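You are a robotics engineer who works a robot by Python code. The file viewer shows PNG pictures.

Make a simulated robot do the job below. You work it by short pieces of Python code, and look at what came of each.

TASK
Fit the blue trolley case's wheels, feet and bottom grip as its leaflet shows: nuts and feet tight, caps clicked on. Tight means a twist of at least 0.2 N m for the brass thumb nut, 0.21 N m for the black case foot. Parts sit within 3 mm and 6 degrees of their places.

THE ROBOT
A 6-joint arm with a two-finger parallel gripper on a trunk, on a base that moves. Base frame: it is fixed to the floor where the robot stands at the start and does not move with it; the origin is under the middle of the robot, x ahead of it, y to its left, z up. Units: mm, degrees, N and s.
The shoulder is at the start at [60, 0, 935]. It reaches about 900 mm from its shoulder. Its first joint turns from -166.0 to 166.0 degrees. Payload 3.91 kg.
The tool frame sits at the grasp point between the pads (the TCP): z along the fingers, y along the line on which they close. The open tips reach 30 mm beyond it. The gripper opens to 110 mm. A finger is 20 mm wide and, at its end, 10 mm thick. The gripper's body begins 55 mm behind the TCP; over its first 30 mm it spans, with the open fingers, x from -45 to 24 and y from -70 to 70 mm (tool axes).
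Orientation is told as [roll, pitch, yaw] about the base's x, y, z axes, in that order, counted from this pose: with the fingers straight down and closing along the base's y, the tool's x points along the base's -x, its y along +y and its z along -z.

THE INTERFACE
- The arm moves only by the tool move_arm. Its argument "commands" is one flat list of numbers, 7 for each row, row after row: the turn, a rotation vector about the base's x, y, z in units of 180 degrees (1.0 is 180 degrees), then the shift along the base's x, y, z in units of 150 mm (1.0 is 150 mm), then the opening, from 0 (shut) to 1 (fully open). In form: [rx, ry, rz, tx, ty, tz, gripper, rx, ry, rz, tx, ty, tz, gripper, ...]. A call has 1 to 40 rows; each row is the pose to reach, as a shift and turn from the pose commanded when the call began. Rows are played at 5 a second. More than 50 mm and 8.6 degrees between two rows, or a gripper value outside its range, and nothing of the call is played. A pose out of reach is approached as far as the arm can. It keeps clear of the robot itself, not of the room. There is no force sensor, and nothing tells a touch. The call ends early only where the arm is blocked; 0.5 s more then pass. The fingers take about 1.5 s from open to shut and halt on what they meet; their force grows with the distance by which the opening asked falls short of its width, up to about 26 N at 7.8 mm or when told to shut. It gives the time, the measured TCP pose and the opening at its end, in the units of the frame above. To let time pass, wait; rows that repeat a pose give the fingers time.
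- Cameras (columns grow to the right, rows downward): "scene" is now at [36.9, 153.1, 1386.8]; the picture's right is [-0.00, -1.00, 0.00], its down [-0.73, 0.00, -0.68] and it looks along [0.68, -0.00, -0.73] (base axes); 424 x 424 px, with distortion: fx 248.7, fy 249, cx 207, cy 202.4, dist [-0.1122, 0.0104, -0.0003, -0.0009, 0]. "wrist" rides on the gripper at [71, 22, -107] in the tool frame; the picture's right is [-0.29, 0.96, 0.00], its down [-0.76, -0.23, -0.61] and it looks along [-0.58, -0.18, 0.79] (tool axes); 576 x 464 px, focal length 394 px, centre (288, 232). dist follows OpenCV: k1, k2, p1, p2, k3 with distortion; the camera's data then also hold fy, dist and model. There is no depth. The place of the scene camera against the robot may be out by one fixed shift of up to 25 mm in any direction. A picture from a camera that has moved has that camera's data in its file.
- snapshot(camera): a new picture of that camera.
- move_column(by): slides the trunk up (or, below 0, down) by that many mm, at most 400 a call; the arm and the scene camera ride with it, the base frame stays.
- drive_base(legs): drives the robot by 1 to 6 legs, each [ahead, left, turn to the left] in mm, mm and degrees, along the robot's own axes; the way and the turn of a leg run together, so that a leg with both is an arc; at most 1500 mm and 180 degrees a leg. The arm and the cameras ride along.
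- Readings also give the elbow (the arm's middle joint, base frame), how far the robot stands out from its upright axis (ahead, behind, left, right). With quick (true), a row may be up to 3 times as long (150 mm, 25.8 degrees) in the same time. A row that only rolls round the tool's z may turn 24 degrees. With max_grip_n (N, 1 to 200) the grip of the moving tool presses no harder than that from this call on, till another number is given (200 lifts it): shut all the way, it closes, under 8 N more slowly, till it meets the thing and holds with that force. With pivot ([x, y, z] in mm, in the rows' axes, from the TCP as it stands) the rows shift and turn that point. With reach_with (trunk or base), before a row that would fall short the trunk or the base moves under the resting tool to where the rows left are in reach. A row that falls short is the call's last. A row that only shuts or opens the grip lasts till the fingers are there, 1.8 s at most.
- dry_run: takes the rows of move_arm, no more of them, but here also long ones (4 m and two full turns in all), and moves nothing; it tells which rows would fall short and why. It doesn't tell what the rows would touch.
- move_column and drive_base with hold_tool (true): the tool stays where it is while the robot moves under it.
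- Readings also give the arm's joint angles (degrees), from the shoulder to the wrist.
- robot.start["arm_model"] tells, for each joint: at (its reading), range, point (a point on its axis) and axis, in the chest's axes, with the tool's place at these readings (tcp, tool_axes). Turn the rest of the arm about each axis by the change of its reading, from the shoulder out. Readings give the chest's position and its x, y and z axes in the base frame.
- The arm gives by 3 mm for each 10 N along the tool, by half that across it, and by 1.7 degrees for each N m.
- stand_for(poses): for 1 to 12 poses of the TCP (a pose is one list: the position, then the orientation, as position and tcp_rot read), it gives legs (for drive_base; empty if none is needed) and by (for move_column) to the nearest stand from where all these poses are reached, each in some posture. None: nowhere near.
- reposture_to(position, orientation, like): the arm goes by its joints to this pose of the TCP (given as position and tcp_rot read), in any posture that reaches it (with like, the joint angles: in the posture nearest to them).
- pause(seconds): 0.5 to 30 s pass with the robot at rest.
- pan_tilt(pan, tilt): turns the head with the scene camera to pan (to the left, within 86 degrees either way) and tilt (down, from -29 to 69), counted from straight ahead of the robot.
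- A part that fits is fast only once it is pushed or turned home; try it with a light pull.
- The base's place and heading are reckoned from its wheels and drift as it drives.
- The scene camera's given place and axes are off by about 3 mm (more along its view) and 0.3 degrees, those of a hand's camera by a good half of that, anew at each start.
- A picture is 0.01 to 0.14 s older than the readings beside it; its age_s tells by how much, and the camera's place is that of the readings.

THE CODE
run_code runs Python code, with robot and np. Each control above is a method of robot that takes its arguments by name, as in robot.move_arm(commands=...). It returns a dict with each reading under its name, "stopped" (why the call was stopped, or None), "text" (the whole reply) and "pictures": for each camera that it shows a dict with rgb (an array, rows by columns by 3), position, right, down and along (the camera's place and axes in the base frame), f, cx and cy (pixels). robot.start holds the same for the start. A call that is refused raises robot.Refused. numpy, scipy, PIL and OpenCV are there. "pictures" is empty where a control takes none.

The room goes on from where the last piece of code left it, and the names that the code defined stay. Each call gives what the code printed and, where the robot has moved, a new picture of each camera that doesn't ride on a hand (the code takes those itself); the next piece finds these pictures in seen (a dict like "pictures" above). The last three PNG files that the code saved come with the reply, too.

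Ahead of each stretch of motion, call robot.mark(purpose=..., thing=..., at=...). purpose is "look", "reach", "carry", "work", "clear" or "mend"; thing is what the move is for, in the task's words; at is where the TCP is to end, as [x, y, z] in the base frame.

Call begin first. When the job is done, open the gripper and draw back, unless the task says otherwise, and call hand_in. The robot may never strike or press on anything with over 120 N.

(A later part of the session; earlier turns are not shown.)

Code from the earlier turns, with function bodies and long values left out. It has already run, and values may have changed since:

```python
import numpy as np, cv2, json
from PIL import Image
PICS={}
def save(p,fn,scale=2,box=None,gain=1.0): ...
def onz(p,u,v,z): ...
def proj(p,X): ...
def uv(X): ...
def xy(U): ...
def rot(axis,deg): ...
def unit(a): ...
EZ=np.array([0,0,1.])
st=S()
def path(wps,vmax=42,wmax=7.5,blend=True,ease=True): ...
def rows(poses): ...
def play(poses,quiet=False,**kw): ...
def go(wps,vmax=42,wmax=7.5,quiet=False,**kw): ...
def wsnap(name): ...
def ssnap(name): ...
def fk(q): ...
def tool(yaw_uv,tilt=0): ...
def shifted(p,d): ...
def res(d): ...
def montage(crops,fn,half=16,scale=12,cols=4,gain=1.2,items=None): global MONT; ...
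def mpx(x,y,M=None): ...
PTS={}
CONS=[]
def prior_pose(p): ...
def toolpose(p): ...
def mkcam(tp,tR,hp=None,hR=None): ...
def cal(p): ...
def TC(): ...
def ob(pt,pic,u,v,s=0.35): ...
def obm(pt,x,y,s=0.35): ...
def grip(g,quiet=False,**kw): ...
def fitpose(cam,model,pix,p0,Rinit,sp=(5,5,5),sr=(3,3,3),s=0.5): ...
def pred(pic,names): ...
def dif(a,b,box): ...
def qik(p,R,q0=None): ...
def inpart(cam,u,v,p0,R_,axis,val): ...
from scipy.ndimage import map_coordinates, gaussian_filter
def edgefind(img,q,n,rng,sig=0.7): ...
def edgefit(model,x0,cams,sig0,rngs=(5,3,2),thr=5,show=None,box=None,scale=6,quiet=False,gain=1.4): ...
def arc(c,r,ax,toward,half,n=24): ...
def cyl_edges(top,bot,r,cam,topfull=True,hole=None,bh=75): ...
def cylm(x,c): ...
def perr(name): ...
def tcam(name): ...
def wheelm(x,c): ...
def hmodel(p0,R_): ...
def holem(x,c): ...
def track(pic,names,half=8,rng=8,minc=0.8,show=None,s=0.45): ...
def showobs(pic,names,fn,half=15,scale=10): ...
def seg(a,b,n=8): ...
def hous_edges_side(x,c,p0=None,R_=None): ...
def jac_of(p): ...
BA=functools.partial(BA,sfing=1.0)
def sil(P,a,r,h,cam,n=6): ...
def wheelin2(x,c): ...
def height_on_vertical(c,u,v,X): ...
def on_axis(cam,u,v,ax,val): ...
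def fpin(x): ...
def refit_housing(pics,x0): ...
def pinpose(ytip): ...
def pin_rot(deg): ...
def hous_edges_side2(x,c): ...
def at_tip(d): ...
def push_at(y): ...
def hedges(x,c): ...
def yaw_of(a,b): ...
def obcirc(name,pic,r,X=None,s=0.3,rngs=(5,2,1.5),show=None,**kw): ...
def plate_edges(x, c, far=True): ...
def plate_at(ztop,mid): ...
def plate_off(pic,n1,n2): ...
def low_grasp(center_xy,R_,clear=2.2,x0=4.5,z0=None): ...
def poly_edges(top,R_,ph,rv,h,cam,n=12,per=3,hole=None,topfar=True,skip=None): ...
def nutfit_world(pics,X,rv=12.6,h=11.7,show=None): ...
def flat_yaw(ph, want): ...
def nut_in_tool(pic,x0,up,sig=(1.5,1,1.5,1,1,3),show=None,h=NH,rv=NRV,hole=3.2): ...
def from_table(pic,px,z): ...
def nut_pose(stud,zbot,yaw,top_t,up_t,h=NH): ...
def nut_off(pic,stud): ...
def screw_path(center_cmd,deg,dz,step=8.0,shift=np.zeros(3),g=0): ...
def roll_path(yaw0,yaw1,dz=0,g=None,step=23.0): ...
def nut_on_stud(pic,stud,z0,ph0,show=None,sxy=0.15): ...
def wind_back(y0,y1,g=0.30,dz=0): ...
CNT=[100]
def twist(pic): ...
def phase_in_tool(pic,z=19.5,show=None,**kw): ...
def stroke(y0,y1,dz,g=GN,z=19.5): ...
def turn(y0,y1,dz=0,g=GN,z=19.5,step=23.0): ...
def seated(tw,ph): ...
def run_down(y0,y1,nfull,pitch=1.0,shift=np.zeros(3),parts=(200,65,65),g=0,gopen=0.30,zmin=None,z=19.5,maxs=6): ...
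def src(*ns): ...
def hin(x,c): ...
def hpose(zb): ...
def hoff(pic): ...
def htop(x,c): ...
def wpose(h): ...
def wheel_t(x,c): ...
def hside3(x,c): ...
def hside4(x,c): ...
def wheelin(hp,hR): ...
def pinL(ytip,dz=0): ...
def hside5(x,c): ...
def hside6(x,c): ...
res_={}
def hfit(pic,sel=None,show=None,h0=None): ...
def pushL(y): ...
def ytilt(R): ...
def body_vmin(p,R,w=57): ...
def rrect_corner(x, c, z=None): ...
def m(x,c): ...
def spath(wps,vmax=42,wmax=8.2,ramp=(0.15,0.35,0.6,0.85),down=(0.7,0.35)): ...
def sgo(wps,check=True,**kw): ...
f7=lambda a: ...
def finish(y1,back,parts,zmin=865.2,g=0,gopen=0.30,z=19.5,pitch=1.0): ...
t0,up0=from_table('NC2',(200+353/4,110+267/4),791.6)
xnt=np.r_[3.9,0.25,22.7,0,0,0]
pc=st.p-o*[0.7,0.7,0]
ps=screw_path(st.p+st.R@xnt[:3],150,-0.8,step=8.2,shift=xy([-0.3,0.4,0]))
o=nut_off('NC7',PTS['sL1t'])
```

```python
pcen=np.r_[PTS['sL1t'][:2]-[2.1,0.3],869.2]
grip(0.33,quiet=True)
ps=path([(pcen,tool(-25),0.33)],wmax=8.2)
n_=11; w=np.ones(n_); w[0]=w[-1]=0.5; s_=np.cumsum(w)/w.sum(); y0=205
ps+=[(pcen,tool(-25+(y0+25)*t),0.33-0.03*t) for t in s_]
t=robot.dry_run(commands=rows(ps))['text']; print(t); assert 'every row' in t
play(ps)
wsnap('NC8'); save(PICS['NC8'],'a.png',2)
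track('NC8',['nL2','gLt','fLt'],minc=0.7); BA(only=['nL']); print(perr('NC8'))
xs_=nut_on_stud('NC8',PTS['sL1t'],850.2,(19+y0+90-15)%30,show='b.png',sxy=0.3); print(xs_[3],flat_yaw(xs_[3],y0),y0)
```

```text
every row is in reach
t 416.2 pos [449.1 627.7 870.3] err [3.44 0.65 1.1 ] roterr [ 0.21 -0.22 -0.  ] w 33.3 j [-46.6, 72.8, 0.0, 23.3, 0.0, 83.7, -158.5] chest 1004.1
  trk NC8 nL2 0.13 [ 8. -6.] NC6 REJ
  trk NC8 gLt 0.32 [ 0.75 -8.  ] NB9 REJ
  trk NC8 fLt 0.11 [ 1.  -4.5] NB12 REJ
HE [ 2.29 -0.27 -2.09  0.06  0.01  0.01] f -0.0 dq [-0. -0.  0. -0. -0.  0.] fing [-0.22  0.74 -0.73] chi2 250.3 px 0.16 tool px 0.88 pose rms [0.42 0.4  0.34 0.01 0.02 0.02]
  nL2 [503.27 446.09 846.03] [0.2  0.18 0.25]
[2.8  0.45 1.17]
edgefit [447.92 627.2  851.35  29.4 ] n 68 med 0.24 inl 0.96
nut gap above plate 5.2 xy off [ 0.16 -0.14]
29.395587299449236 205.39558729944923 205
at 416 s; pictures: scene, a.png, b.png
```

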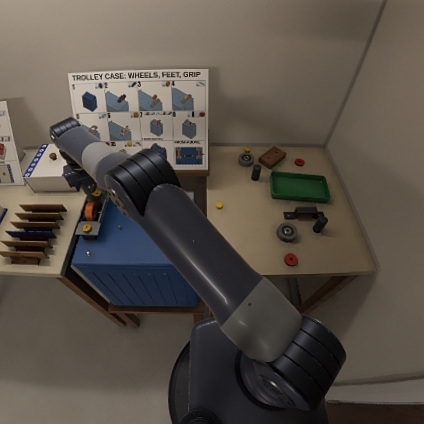

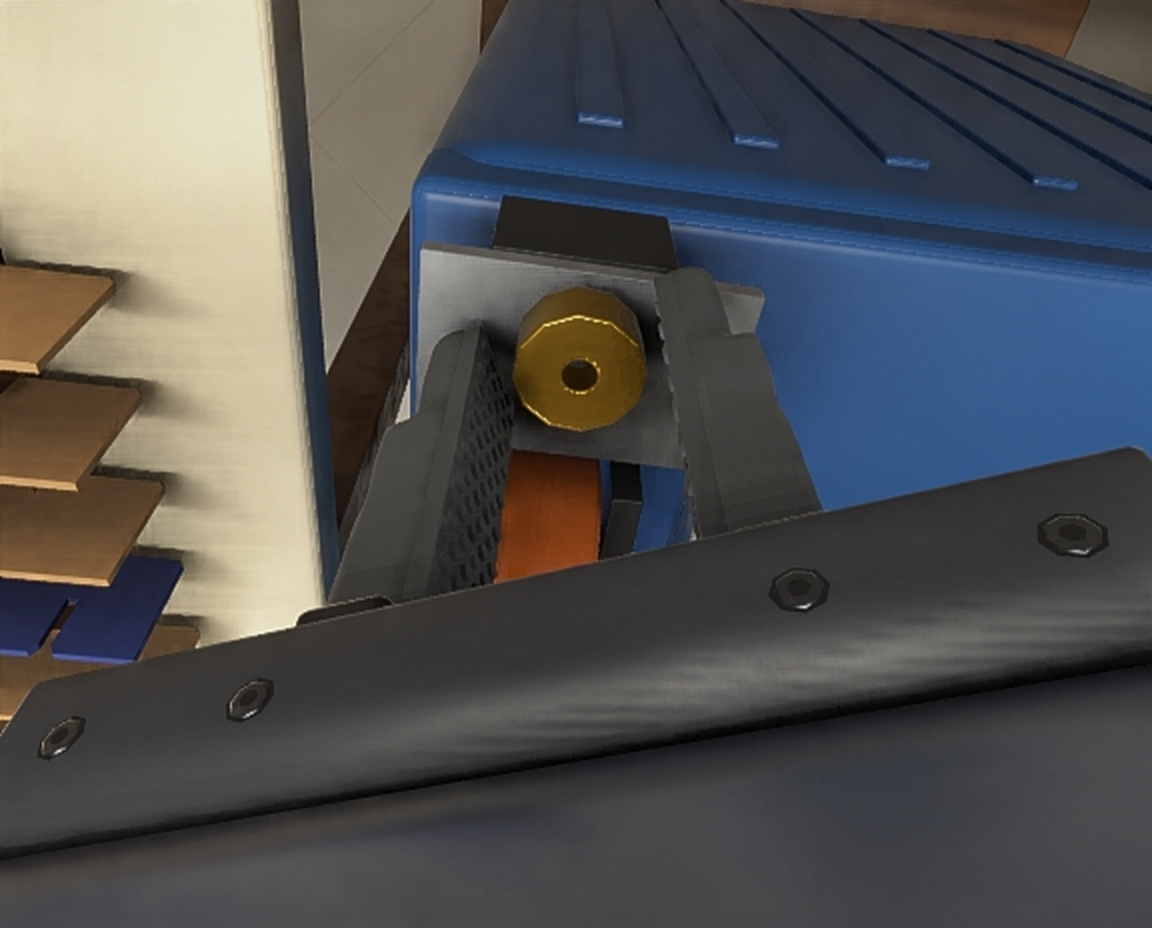

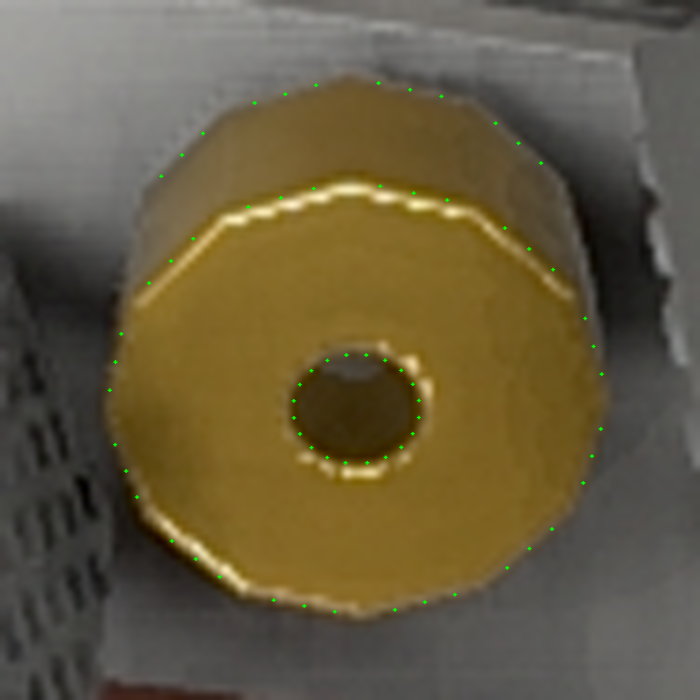

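```python
tn=on_axis(TC(),580/2,375/2,2,19.7); print(tn); sh=st.R@np.r_[np.clip(tn[:2]-[0,0.1],-1,1)*0.8,0]+[0,0,-0.4]
y0=205.3
play([(st.p+sh,tool(y0),0)]*2,quiet=True)
n,tw,ph=turn(y0,y0-320,dz=-0.89,g=0)
y0=215.3; y1=y0-330
if not seated(tw,ph):
    for i in range(2):
        wind_back(y1,y0,g=0.30); play([(st.p,tool(y0),0)]*2,quiet=True)
        n,tw,ph=turn(y0,y1,dz=-0.92,g=0)
        if seated(tw,ph): break
Image.fromarray(np.hstack([PICS[f'T{CNT[0]-i}']['rgb'][135:225,245:335] for i in(2,1,0)])).resize((1350,450),Image.LANCZOS).save('a.png')
```

```text
[-0.86 -0.16 19.7 ]
T121 yaw -114.69999999999999 t 420.1 w 24.1 twist [ 0.   -0.03  0.08] phase 0 err [ 2.86  1.53 -0.46] z 867.9
t 424.2 pos [447.6 626.3 869.5] err [ 2.58 -0.42  1.59] roterr [-0.1  0.2 -0.2] w 33.0 j [-46.7, 72.8, 0.0, 23.3, 0.1, 83.9, -168.7] chest 1004.1
T122 yaw -114.69999999999999 t 428.6 w 23.8 twist [-0.2  -0.25 -0.2 ] phase 3 err [ 2.67 -0.73 -0.25] z 867.0
t 432.8 pos [447.7 628.3 867. ] err [2.68 1.58 0.01] roterr [0.17 0.24 0.2 ] w 33.1 j [-46.6, 72.9, 0.0, 23.4, 0.4, 83.6, -169.0] chest 1004.1
T123 yaw -114.69999999999999 t 437.1 w 23.9 twist [-0.2  -0.28 -0.13] phase -1 err [ 2.6   0.38 -0.64] z 866.1
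at 437 s; pictures: scene, a.png
```

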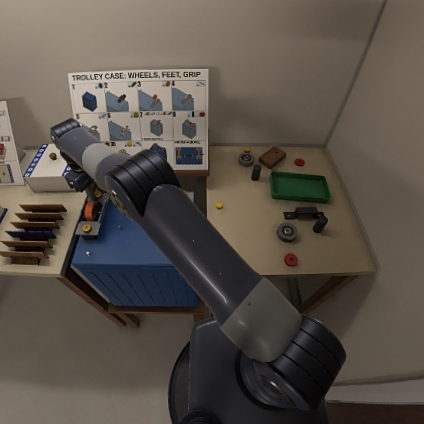

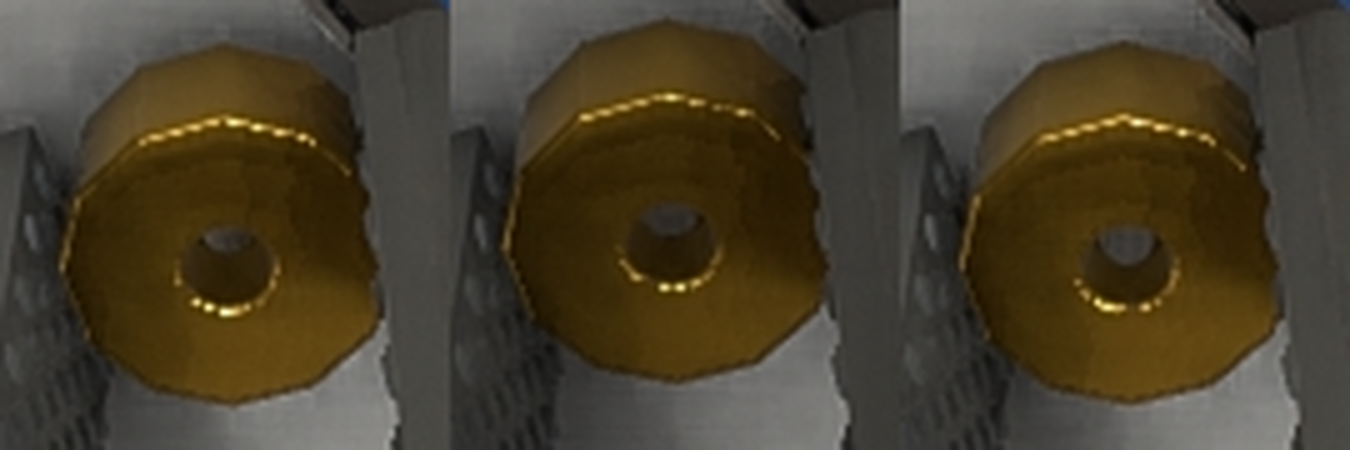

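```python
def finish(y1,back,parts,zmin=865.5,g=0,gopen=0.30,z=19.5,pitch=1.0):
    y=y1+back; wind_back(y1,y,g=gopen); play([(st.p,tool(y),g)]*2,quiet=True)
    for d in parts:
        dz=max(-pitch*d/360,min(0,zmin-st.p[2]))
        n,tw,ph=turn(y,y-d,dz=dz,g=g,z=z,step=23 if d>50 else 8); y-=d
        if seated(tw,ph): break
    return n,y
n,y=finish(y1,330,(290,23,23))
save(PICS[n],'a.png',4,(200,100,380,260))
```

```text
t 441.3 pos [448.4 627.6 865.3] err [ 3.38  0.88 -0.77] roterr [0.04 0.22 0.2 ] w 33.1 j [-46.6, 73.1, 0.0, 23.2, 0.3, 83.7, -169.1] chest 1003.9
T124 yaw -74.69999999999999 t 445.3 w 24.1 twist [-0.2  -0.27 -0.21] phase -1 err [ 3.14 -0.05 -0.46] z 865.5
T125 yaw -97.69999999999999 t 446.3 w 24.1 twist [-0.   -0.    0.21] phase 0 err [ 3.03  0.05 -0.54] z 865.5
T126 yaw -120.69999999999999 t 447.5 w 24.9 twist [0.3  0.24 0.33] phase 8 err [2.82 0.1  0.25] z 865.5
at 447 s; pictures: scene, a.png
```

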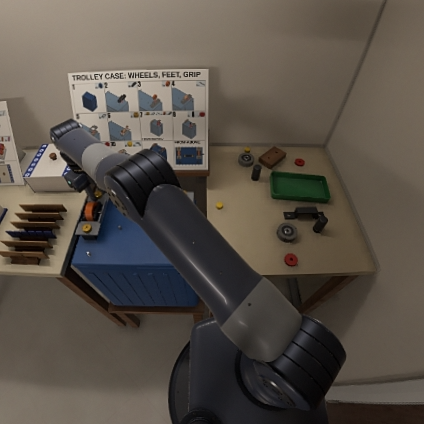

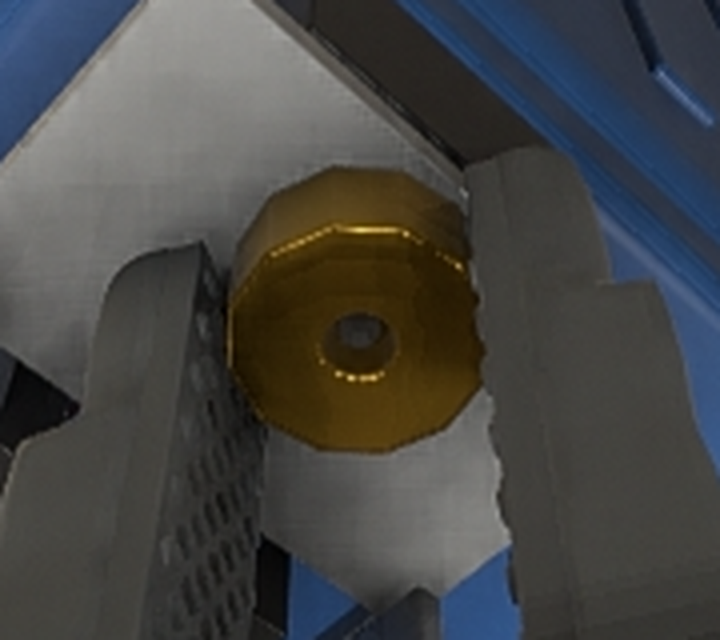

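```python
y0=y+8+30
wind_back(y,y0,g=0.30); play([(st.p,tool(y0),0)]*2,quiet=True); wsnap('NC9'); print(twist('NC9'),phase_in_tool('NC9')[0])
n,tw,ph=turn(y0,y0-6,g=0,step=2.5); y=y0-6
save(PICS[n],'a.png',4,(200,100,380,260))
```

```text
t 449.1 pos [447.7 626.7 866.3] err [ 2.68 -0.02  0.8 ] roterr [-0.18  0.13  0.2 ] w 33.1 j [-46.6, 73.2, 0.0, 22.9, 0.3, 84.0, 128.9] chest 1005.0
[0.4  0.25 0.28] 1
T127 yaw -88.69999999999999 t 450.9 w 24.2 twist [0.6  0.58 0.69] phase 7 err [3.5  1.99 1.12] z 865.5
at 451 s; pictures: scene, a.png
```

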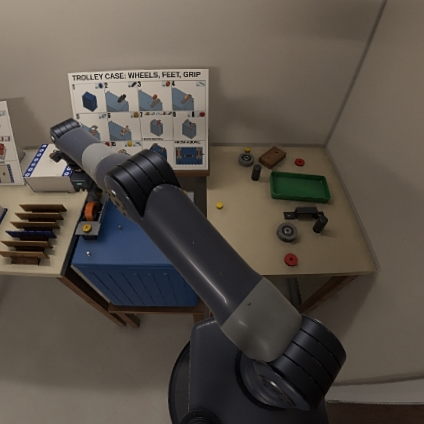

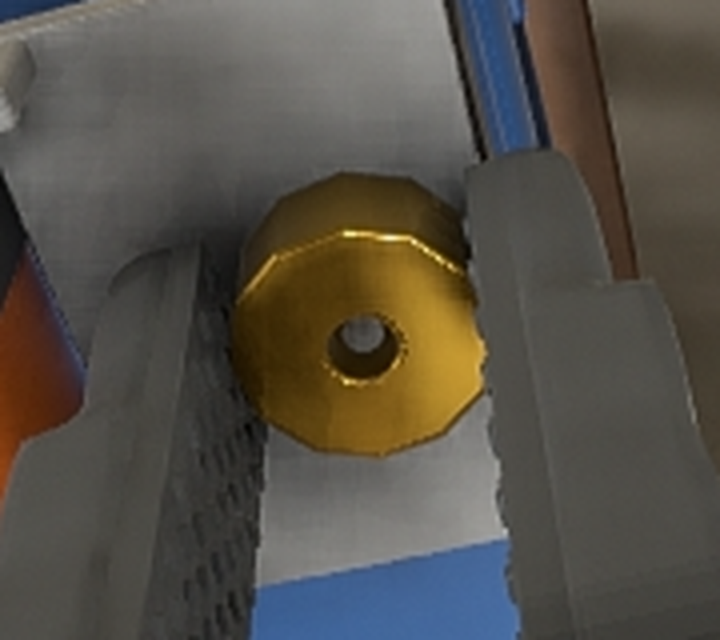

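```python
robot.mark(purpose='clear',thing='brass thumb nut (left, far)',at=(st.p+[0,0,55]).tolist())
grip(0.31,quiet=True)
ssnap('s8'); c=cal('s8'); 
save(PICS['s8'],'b.png',6,(200,140,360,280),1.4)
PTS['red1']=xy([439,-137,787.5]); E1=np.array([2.4,0.4,0.1])
Rr=tool(-35); pr=low_grasp(PTS['red1'],Rr,clear=0.3,x0=0)
wp=[(st.p+[0,0,24],st.R,0.33,14),(st.p+xy([-12,-14,60]),tool(-86),0.36,28),(xy([530,200,932]),tool(-62),0.45),(xy([450,-80,905]),tool(-39),0.48),(pr+[0,0,50]-E1,Rr,0.48,28)]
robot.mark(purpose='reach',thing='red washer (right)',at=pr.tolist())
sgo(wp,ramp=(0.5,))
wsnap('R1'); save(PICS['R1'],'a.png',2)
```

```text
21 every row is in reach
t 456.6 pos [459.2  12.8 861.7] err [ 1.91 -0.19  1.57] roterr [-0.14  0.25 -0.1 ] w 53.3 j [19.4, 22.3, 0.0, 120.5, 0.0, 37.3, 15.6] chest 1005.2
at 457 s; pictures: scene, b.png, a.png
```

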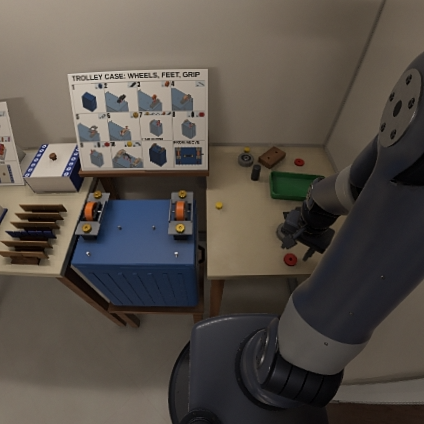

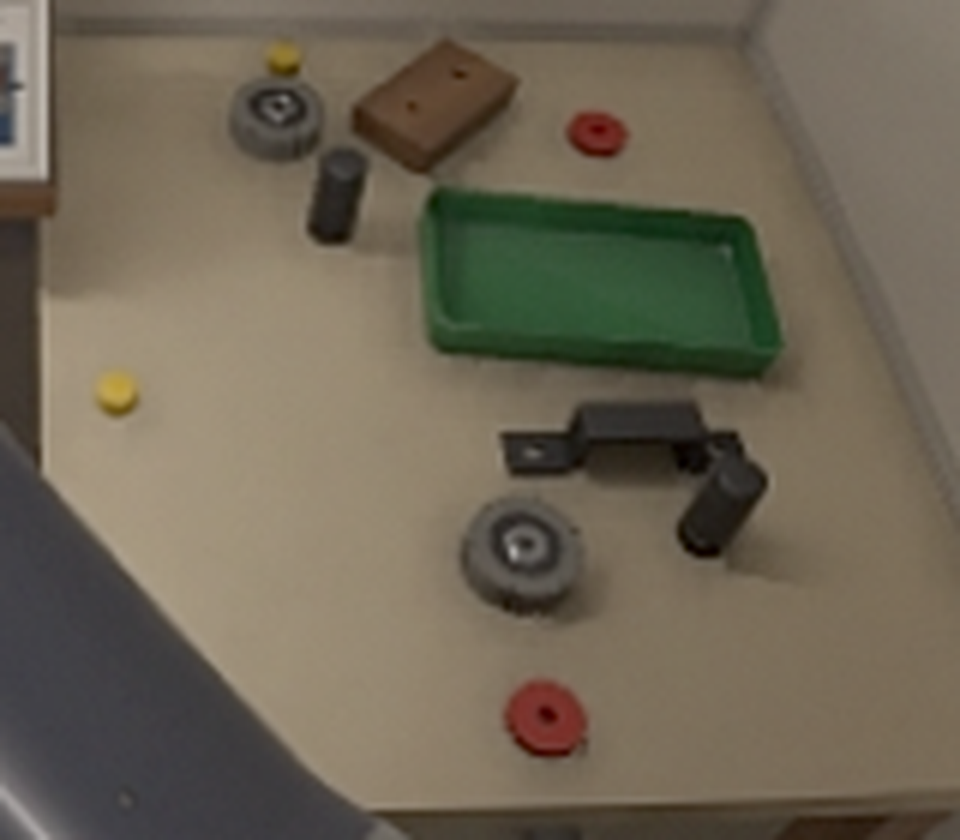

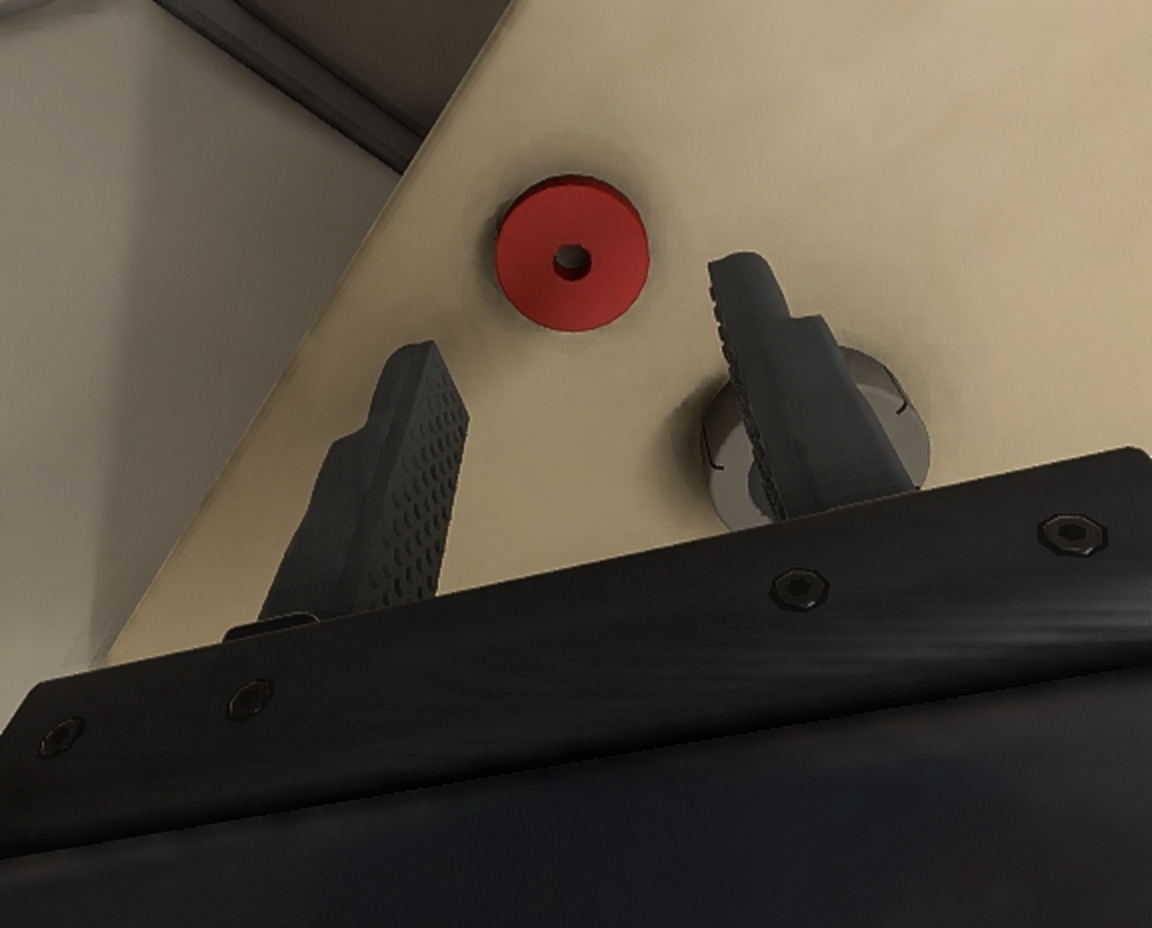

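```python
c=cal('R1'); X=onz(c,573/2,262/2,787.3)
xr1=edgefit(lambda x,c:cyl_edges([x[0],x[1],x[3]],[x[0],x[1],780],x[2],c,hole=x[4]),[X[0],X[1],19,787.3,4.75],[c],[3,3,1,1,0.5],rngs=(4,2,1.5),show='a.png')
PTS['red1']=np.r_[xr1[:2],xr1[3]]; print(uv(PTS['red1']),perr('R1'))
xr2=edgefit(lambda x,c:cyl_edges([x[0],x[1],x[3]],[x[0],x[1],780],x[2],c,hole=x[4]),[*PTS['red2'][:2],19,787.3,4.75],[cal('AB1')],[3,3,1,1,0.5],rngs=(4,2,1.5))
pr=low_grasp(PTS['red1'],Rr,clear=0.0,x0=0); e=(perr('R1')+E1)/2; print(uv(pr),e)
go([(pr-e+[0,0,10],Rr,0.45,16),(pr-e,Rr,0.44,5)])
play([(st.p,st.R,0)]*3)
wsnap('R2'); save(PICS['R2'],'b.png',4,(190,100,390,260))
```

```text
edgefit [458.95  10.87  18.86 787.49   4.73] n 88 med 0.14 inl 0.94
[ 437.48 -139.14  787.49] [1.37 0.28 1.23]
edgefit [884.19  30.27  18.89 787.79   4.69] n 88 med 0.11 inl 0.98
[ 437.48 -139.14  809.93] [1.89 0.34 0.66]
t 458.4 pos [459.7  11.2 809.8] err [2.64 0.67 0.54] roterr [-0.11  0.34 -0.1 ] w 48.6 j [19.6, 32.0, 0.0, 121.4, -0.1, 26.8, 15.4] chest 1005.2
t 459.6 pos [459.5  10.8 809.8] err [2.44 0.27 0.54] roterr [-0.11  0.34 -0.1 ] w 36.4 j [19.8, 32.0, 0.0, 121.4, 0.0, 26.8, 15.1] chest 1005.2
at 460 s; pictures: scene, a.png, b.png
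```

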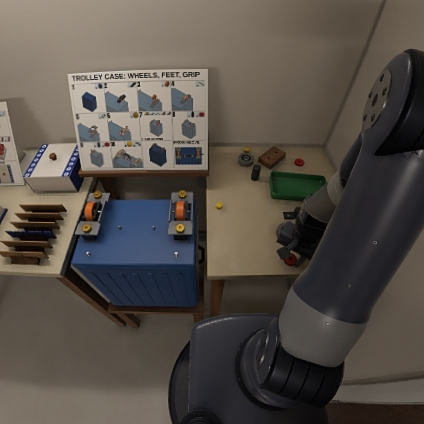

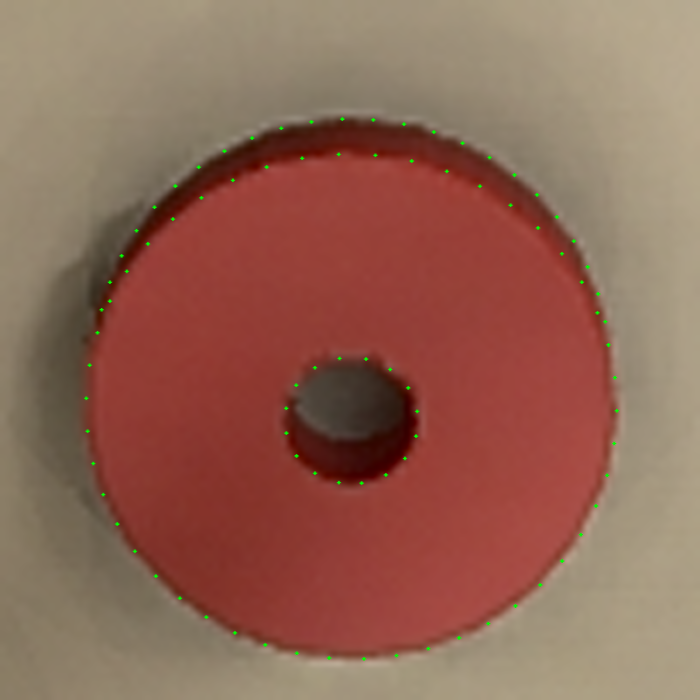

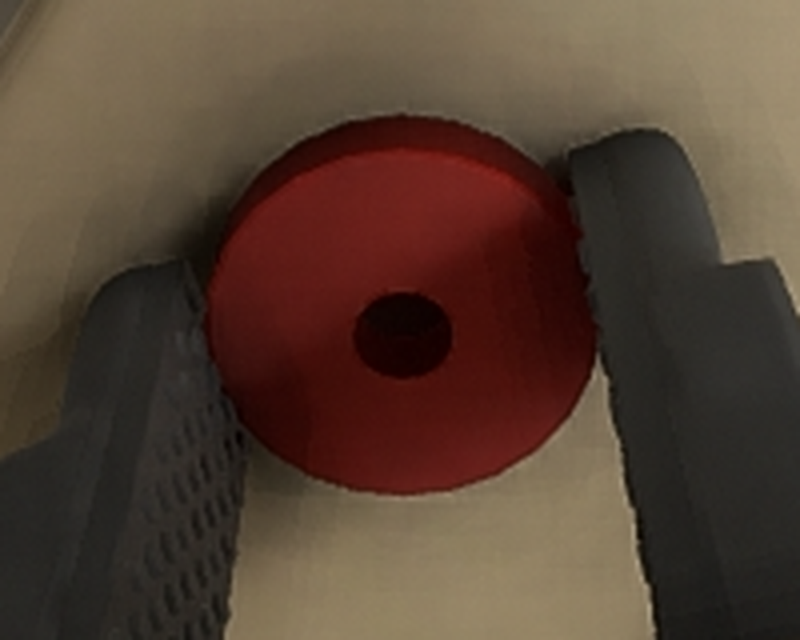

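```python
def wash_t(x,c):
    a=rot([0,1,0],x[3])@rot([1,0,0],x[4])@WUP; P=x[:3]; C=c['position']
    return [arc(P,18.87,a,[100,0,0],62,20),arc(P,18.87,a,[-100,0,0],75,22),arc(P-a*7.55,18.87,a,[100,0,0],55,18),arc(P,4.72,a,C,172,24)]
t0,WUP=from_table('R2',(190+403/4,100+335/4),787.5); print(t0,WUP)
xw0=edgefit(wash_t,[*t0,0,0],[tcam('R2')],[1,1,0.4,0.3,0.3],rngs=(3,1.5))
sF=PTS['fRt']; Rr2=tool(-8)
pw_=np.r_[sF[:2],sF[2]+7.5+7]-Rr2@xw0[:3]
robot.mark(purpose='carry',thing='red washer (right)',at=(pw_+[0,0,-22]).tolist())
wp=[(st.p+[0,0,6],Rr,0,4),(st.p+xy([0,4,30]),Rr,0,14),(xy([439,-70,868]),tool(-30),0,30),(xy([442,150,872]),tool(-11),0,36),(pw_-E1+[0,0,8],Rr2,0,20),(pw_-E1,Rr2,0,8)]
sgo(wp,ramp=(0.5,))
wsnap('R3'); save(PICS['R3'],'a.png',2)
xw=edgefit(wash_t,xw0,[tcam('R3')],[1,0.4,2,3,0.5],rngs=(5,3,1.5)); print(dif('R2','R3',(255,140,325,215)))
```

```text
[-0.44  0.27 21.6 ] [ 0.01 -0.   -1.  ]
edgefit [-0.62  0.23 21.71  0.15  0.12] n 83 med 0.15 inl 0.98
17 every row is in reach
t 464.2 pos [358.7 319.6 853. ] err [3.44 1.24 1.55] roterr [-0.29 -0.06  0.1 ] w 36.4 j [-39.4, 30.9, 0.0, 108.4, -0.1, 40.8, 47.2] chest 1003.6
edgefit [-0.19  0.38 20.83  0.95 -0.17] n 84 med 0.24 inl 0.96
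None
at 464 s; pictures: scene, a.png
```

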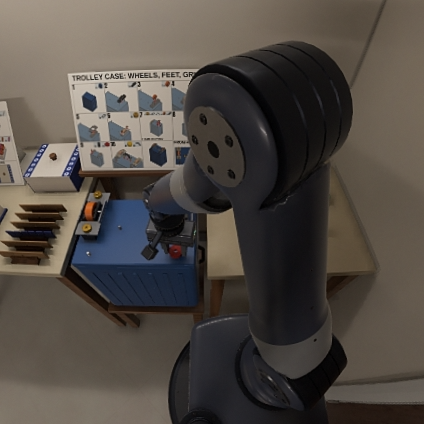

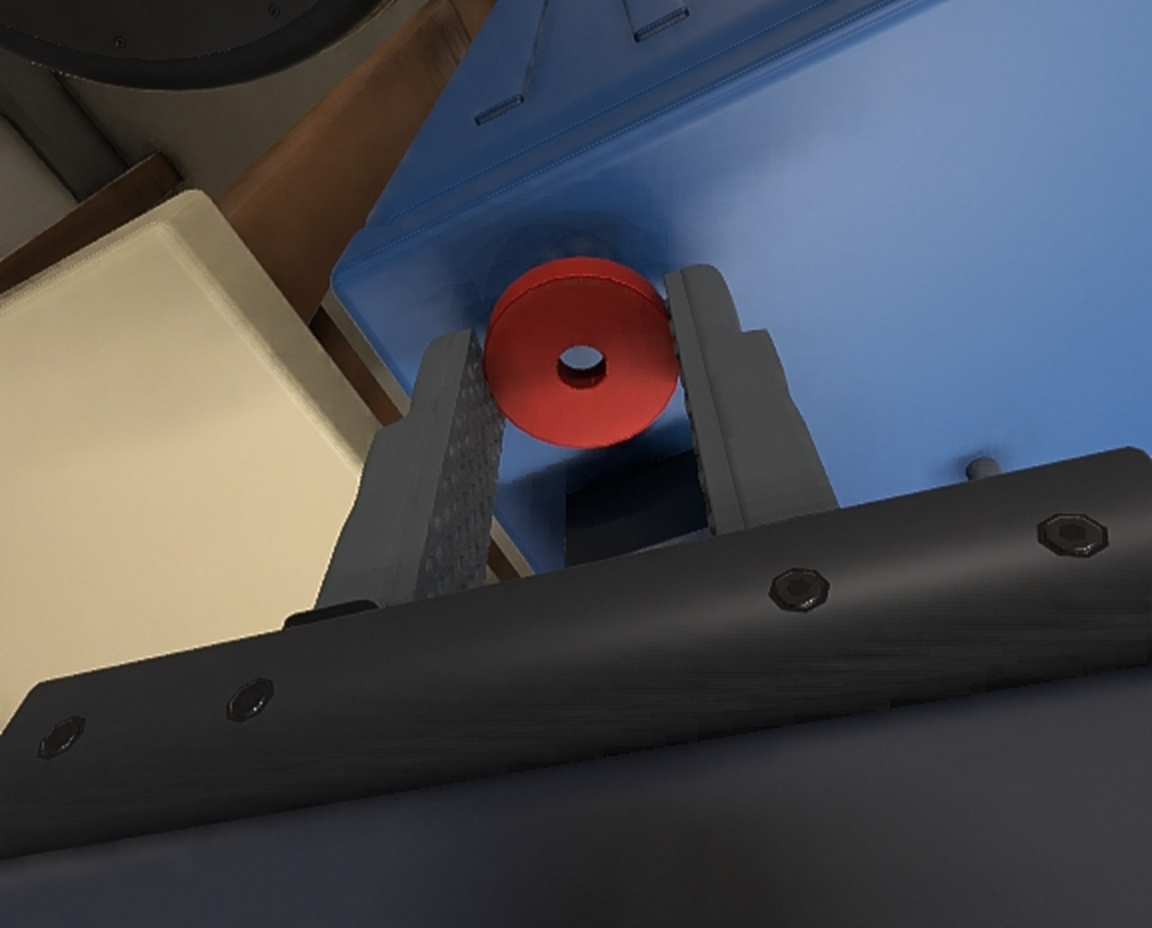

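```python
c=cal('R3'); xR=res_['A5']; RR_=rot(EZ,19+xR[3]); hR0=np.r_[xR[:2],800.35]
def lm(x,c):
    p0=hR0+x[:3]; g=np.r_[PTS['gRt'][:2],800.35]+x[:3]
    return [p0+seg(np.array([-76.6,-18.9,0]),np.array([-76.6,15,0]),12)@RR_.T,p0+seg(np.array([-76.6,-18.9,0]),np.array([-76.6,-18.9,27]),8)@RR_.T,arc(g,4.0,EZ,c['position'],70,10)]
x=edgefit(lm,[0,0,0],[c],[1,1,0.5],rngs=(4,2,1.5),thr=2.5,show='a.png',gain=2)
tp,tR=toolpose(PICS['R3']); WT_=np.array([-0.6,0.23,21.9]); print(perr('R3'),uv(tp+tR@WT_-[0,0,7.55]-sF),uv(x))
```

```text
edgefit [-0.07  0.12 -0.56] n 27 med 0.23 inl 0.96
[2.73 1.03 0.82] [0.47 0.4  7.47] [-0.03  0.14 -0.56]
at 464 s; pictures: a.png
```

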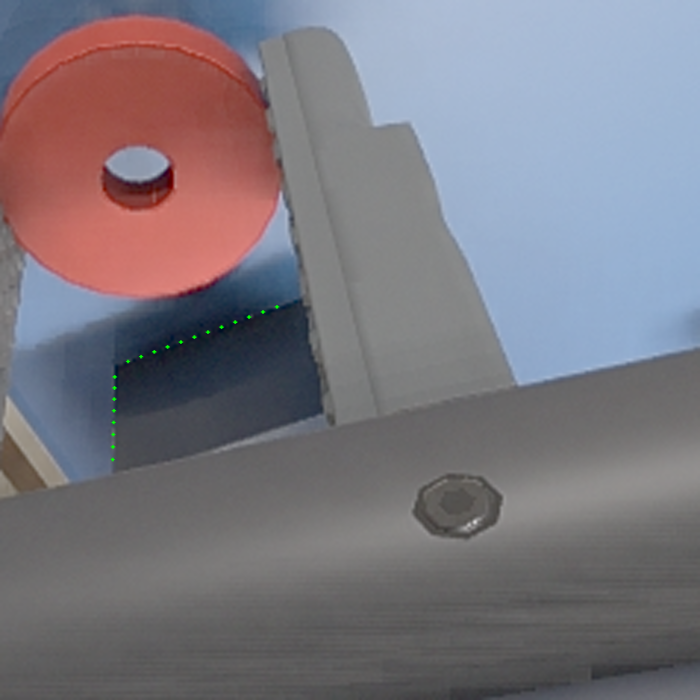

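```python
pc=st.p-xy([0.5,0.3,0])
go([(pc+[0,0,-5],st.R,0,5),(pc+[0,0,-12],st.R,0,3),(pc+[0,0,-22.6],st.R,0,4)])
wsnap('R4'); save(PICS['R4'],'a.png',4,(190,100,390,260))
xw=edgefit(wash_t,xw0,[tcam('R4')],[1,0.4,2,3,0.5],rngs=(5,3,1.5)); print(perr('R4'))
```

```text
t 465.8 pos [358.  318.  829.8] err [3.11 0.09 0.95] roterr [-0.1  -0.02  0.1 ] w 36.4 j [-39.2, 34.1, 0.0, 109.3, -0.1, 36.6, 47.0] chest 1003.7
edgefit [-0.14  0.4  20.58  1.48 -0.08] n 81 med 0.28 inl 0.8
[2.55 0.64 0.83]
at 466 s; pictures: scene, a.png
```

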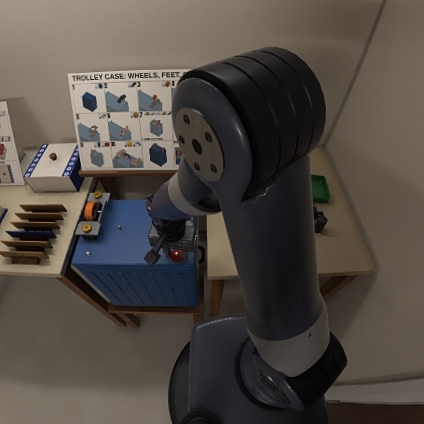

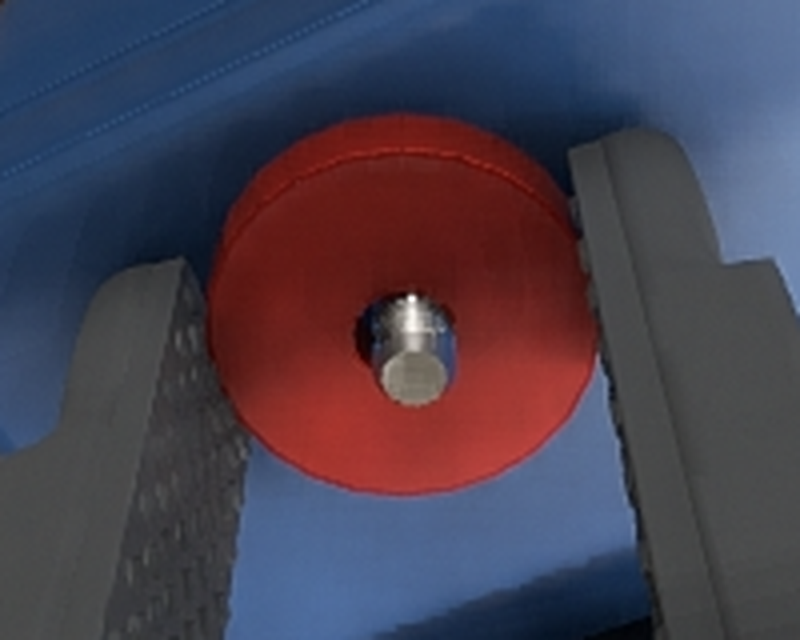

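```python
obcirc('fRt','R4',3.0,X=onz(cal('R4'),190+413/4,100+378/4,815.5))
robot.mark(purpose='clear',thing='red washer (right)',at=(st.p+[0,0,45]).tolist())
grip(0.42,quiet=True)
go([(st.p+[0,0,15],st.R,0.43,10),(st.p+xy([2,-6,50]),tool(-6),0.43,22)],quiet=True)
wsnap('R5'); save(PICS['R5'],'c.png',1.5)
def footfit(pics,X,zb=780,show=None,ph0=None,sig=(2,2,8,0.5,2)):
    cams=[cal(n) for n in pics]
    def mk(p0):
        sel={}
        for c in cams:
            t=np.radians(p0+(np.arange(12)+.5)*30); d=unit((c['position']-X)[:2]); cs=np.cos(t)*d[0]+np.sin(t)*d[1]; sel[id(c)]=([i for i in range(12) if cs[i]>0.3],[i for i in range(12) if cs[i]<-0.3])
        def m(x,c):
            t=np.radians(x[2]+np.arange(13)*30); V=np.array([x[0],x[1],0])+x[3]*np.stack([np.cos(t),np.sin(t),0*t],1)
            return [seg(V[i]+[0,0,zb],V[i+1]+[0,0,zb],5) for i in sel[id(c)][0]]+[seg(V[i]+[0,0,x[4]],V[i+1]+[0,0,x[4]],5) for i in sel[id(c)][1]]
        return m
    best=None
    for p0 in ([ph0] if ph0 is not None else (0,7.5,15,22.5)):
        m=mk(p0); x=edgefit(m,[X[0],X[1],p0,14,zb+58],cams,sig,rngs=(4,2,1.5),thr=3,quiet=True)
        sc=0
        for c in cams:
            img=gaussian_filter(c['rgb'].astype(float),(0.6,0.6,0)); Q=[proj(c,L) for L in m(x,c)]
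            N=np.vstack([np.tile(unit(q[-1]-q[0])[::-1]*[1,-1],(len(q),1)) for q in Q]); s_,g=edgefind(img,np.vstack(Q),N,2); sc+=np.minimum(np.abs(s_),1).mean()
        if best is None or sc<best[0]: best=(sc,x)
    return edgefit(mk(best[1][2]),best[1],cams,sig,rngs=(2,1.5),thr=3,show=show,gain=1.8)
xf1=footfit(['PB1'],xy([542,-246.5,840]),show='a.png'); print(uv(np.r_[xf1[:2],0]),flat_yaw(xf1[2],31))
```

```text
circ fRt R4 r 2.98 dpx [0.43 0.01]
edgefit [593.2  -56.98  -0.41  14.45 835.75] n 49 med 0.3 inl 0.96
[ 542.33 -247.      0.  ] 25.589972854518734
at 468 s; pictures: scene, c.png, a.png
```

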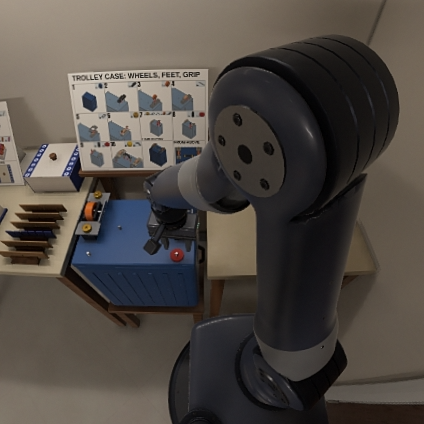

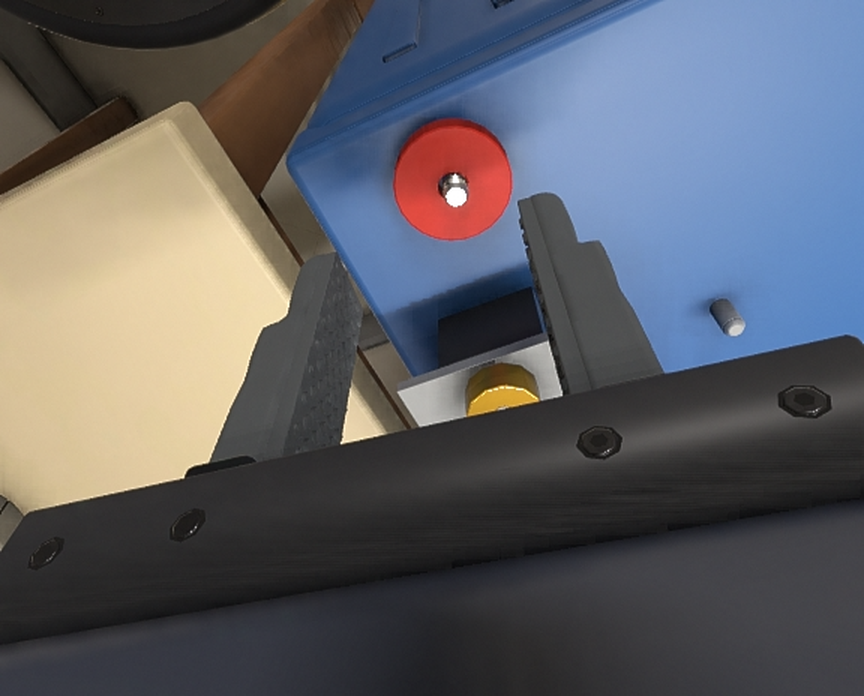

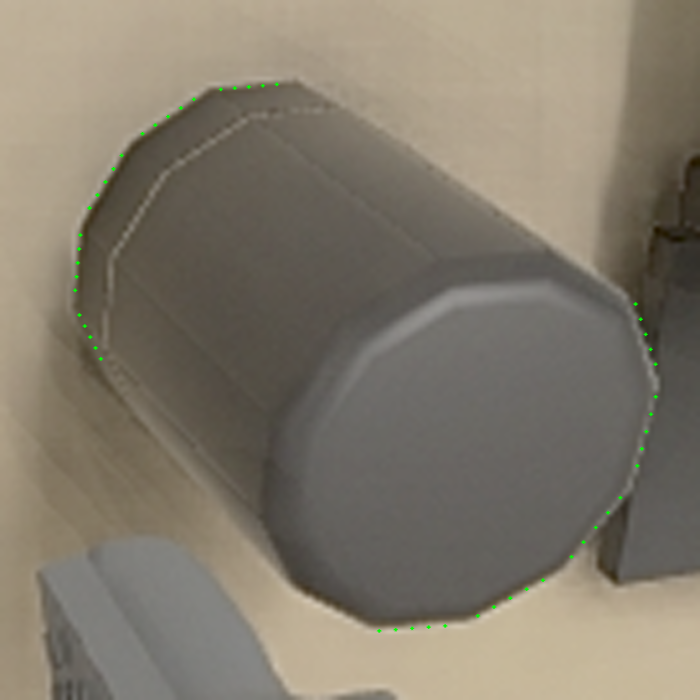

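```python
track('R5',['fRt','gRt'],minc=0.7); BA(only=['fR'])
yf=flat_yaw(xf1[2],31); Rf=tool(yf); pf=np.r_[xf1[:2],829]
robot.mark(purpose='reach',thing='black foot (right)',at=pf.tolist())
wp=[(xy([455,80,892]),tool(2),0.43),(xy([530,-210,892]),tool(yf-3),0.42),(pf+[0,0,48]-E1,Rf,0.42,25)]
sgo(wp,ramp=(0.5,))
wsnap('F1'); save(PICS['F1'],'a.png',2)
xf1=footfit(['F1'],np.r_[xf1[:2],840],ph0=xf1[2],show='b.png'); print(uv(np.r_[xf1[:2],0]),flat_yaw(xf1[2],31),perr('F1'))
```

```text
trk R5 fRt 0.88 [0.5  0.75] C2 
  trk R5 gRt 0.91 [-0.5  0. ] H8 
HE [ 2.31 -0.3  -2.06  0.06  0.    0.01] f -0.0 dq [-0. -0.  0. -0. -0.  0.] fing [-0.22  0.73 -0.71] chi2 254.4 px 0.16 tool px 0.85 pose rms [0.41 0.4  0.34 0.01 0.02 0.02]
  fRt [442.65 185.13 815.35] [0.14 0.13 0.19]
13 every row is in reach
t 471.2 pos [593.7 -59.9 878. ] err [ 2.9  -2.52  1.1 ] roterr [-0.35 -0.07 -0.19] w 46.8 j [28.7, 35.6, 0.0, 93.5, -0.5, 50.7, -53.8] chest 1004.2
edgefit [592.72 -57.34  -0.37  14.35 836.71] n 40 med 0.2 inl 0.88
[ 541.75 -247.19    0.  ] 25.630854625309553 [ 2.57 -1.54  0.81]
at 471 s; pictures: scene, a.png, b.png
```

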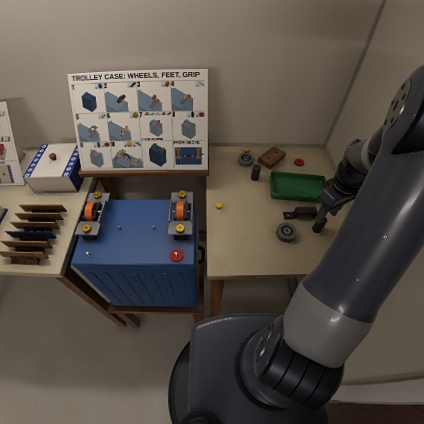

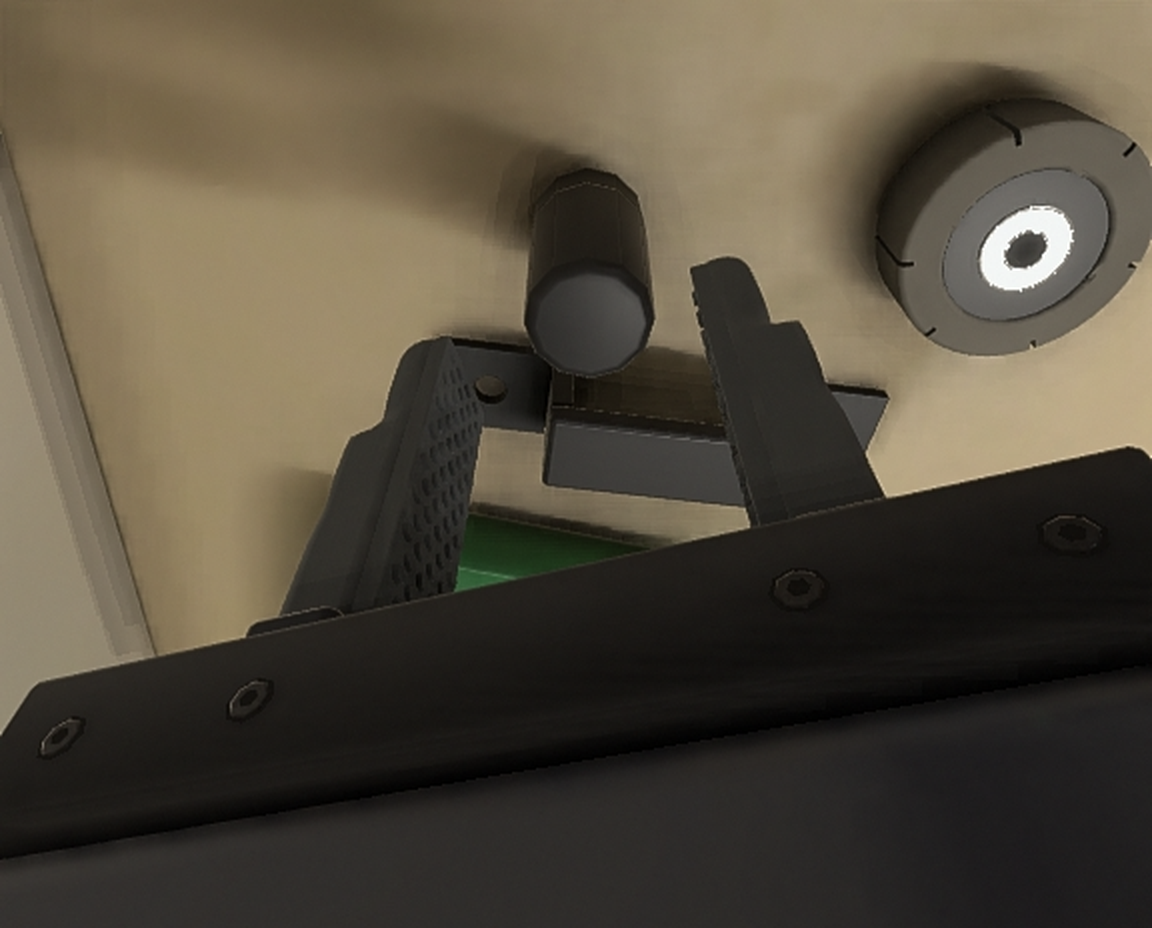

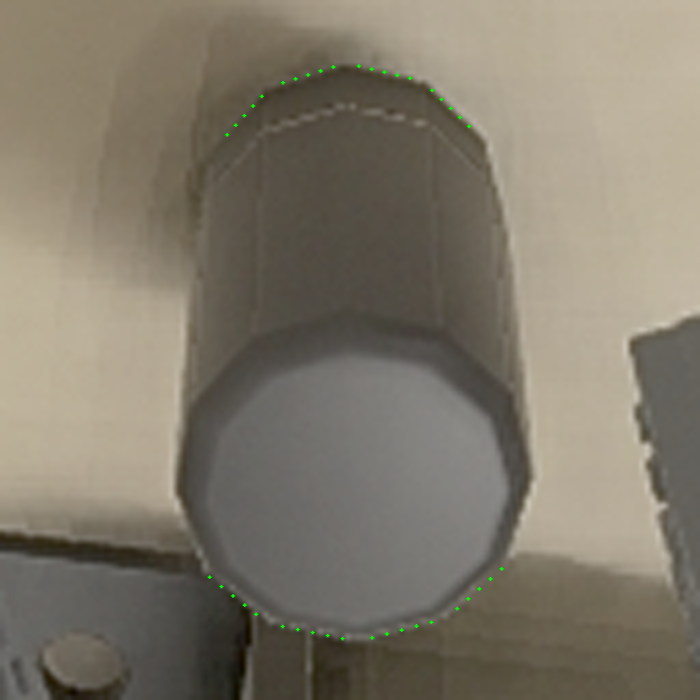

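```python
yf=flat_yaw(xf1[2],31); Rf=tool(yf); pf=np.r_[xf1[:2],829]; e=np.array([2.5,-0.7,0.5])
go([(pf-e+[0,0,12],Rf,0.37,16),(pf-e,Rf,0.35,8)])
play([(st.p,st.R,0)]*3)
wsnap('F2'); save(PICS['F2'],'a.png',2)
xg=footfit(['F2'],np.r_[xf1[:2],840],ph0=xf1[2],show='b.png'); tp,tR=toolpose(PICS['F2']); print(tR.T@(np.r_[xg[:2],780]-tp),flat_yaw(xg[2],31),perr('F2'))
```

```text
t 473.6 pos [593.4 -56.8 829. ] err [ 3.18 -0.16  0.5 ] roterr [-0.14 -0.28  0.17] w 38.3 j [28.5, 41.2, 0.0, 95.2, -0.3, 43.1, -54.1] chest 1004.2
t 474.6 pos [592.4 -57.2 828.3] err [ 2.18 -0.56 -0.2 ] roterr [-0.21 -0.21  0.17] w 28.0 j [28.5, 41.3, 0.0, 95.1, -0.3, 43.1, -54.1] chest 1004.2
edgefit [591.74 -56.5   -0.29  14.78 837.02] n 47 med 0.28 inl 0.74
[-0.12  0.37 47.87] 25.705616036361434 [ 1.51 -0.04 -0.63]
at 475 s; pictures: scene, a.png, b.png
```

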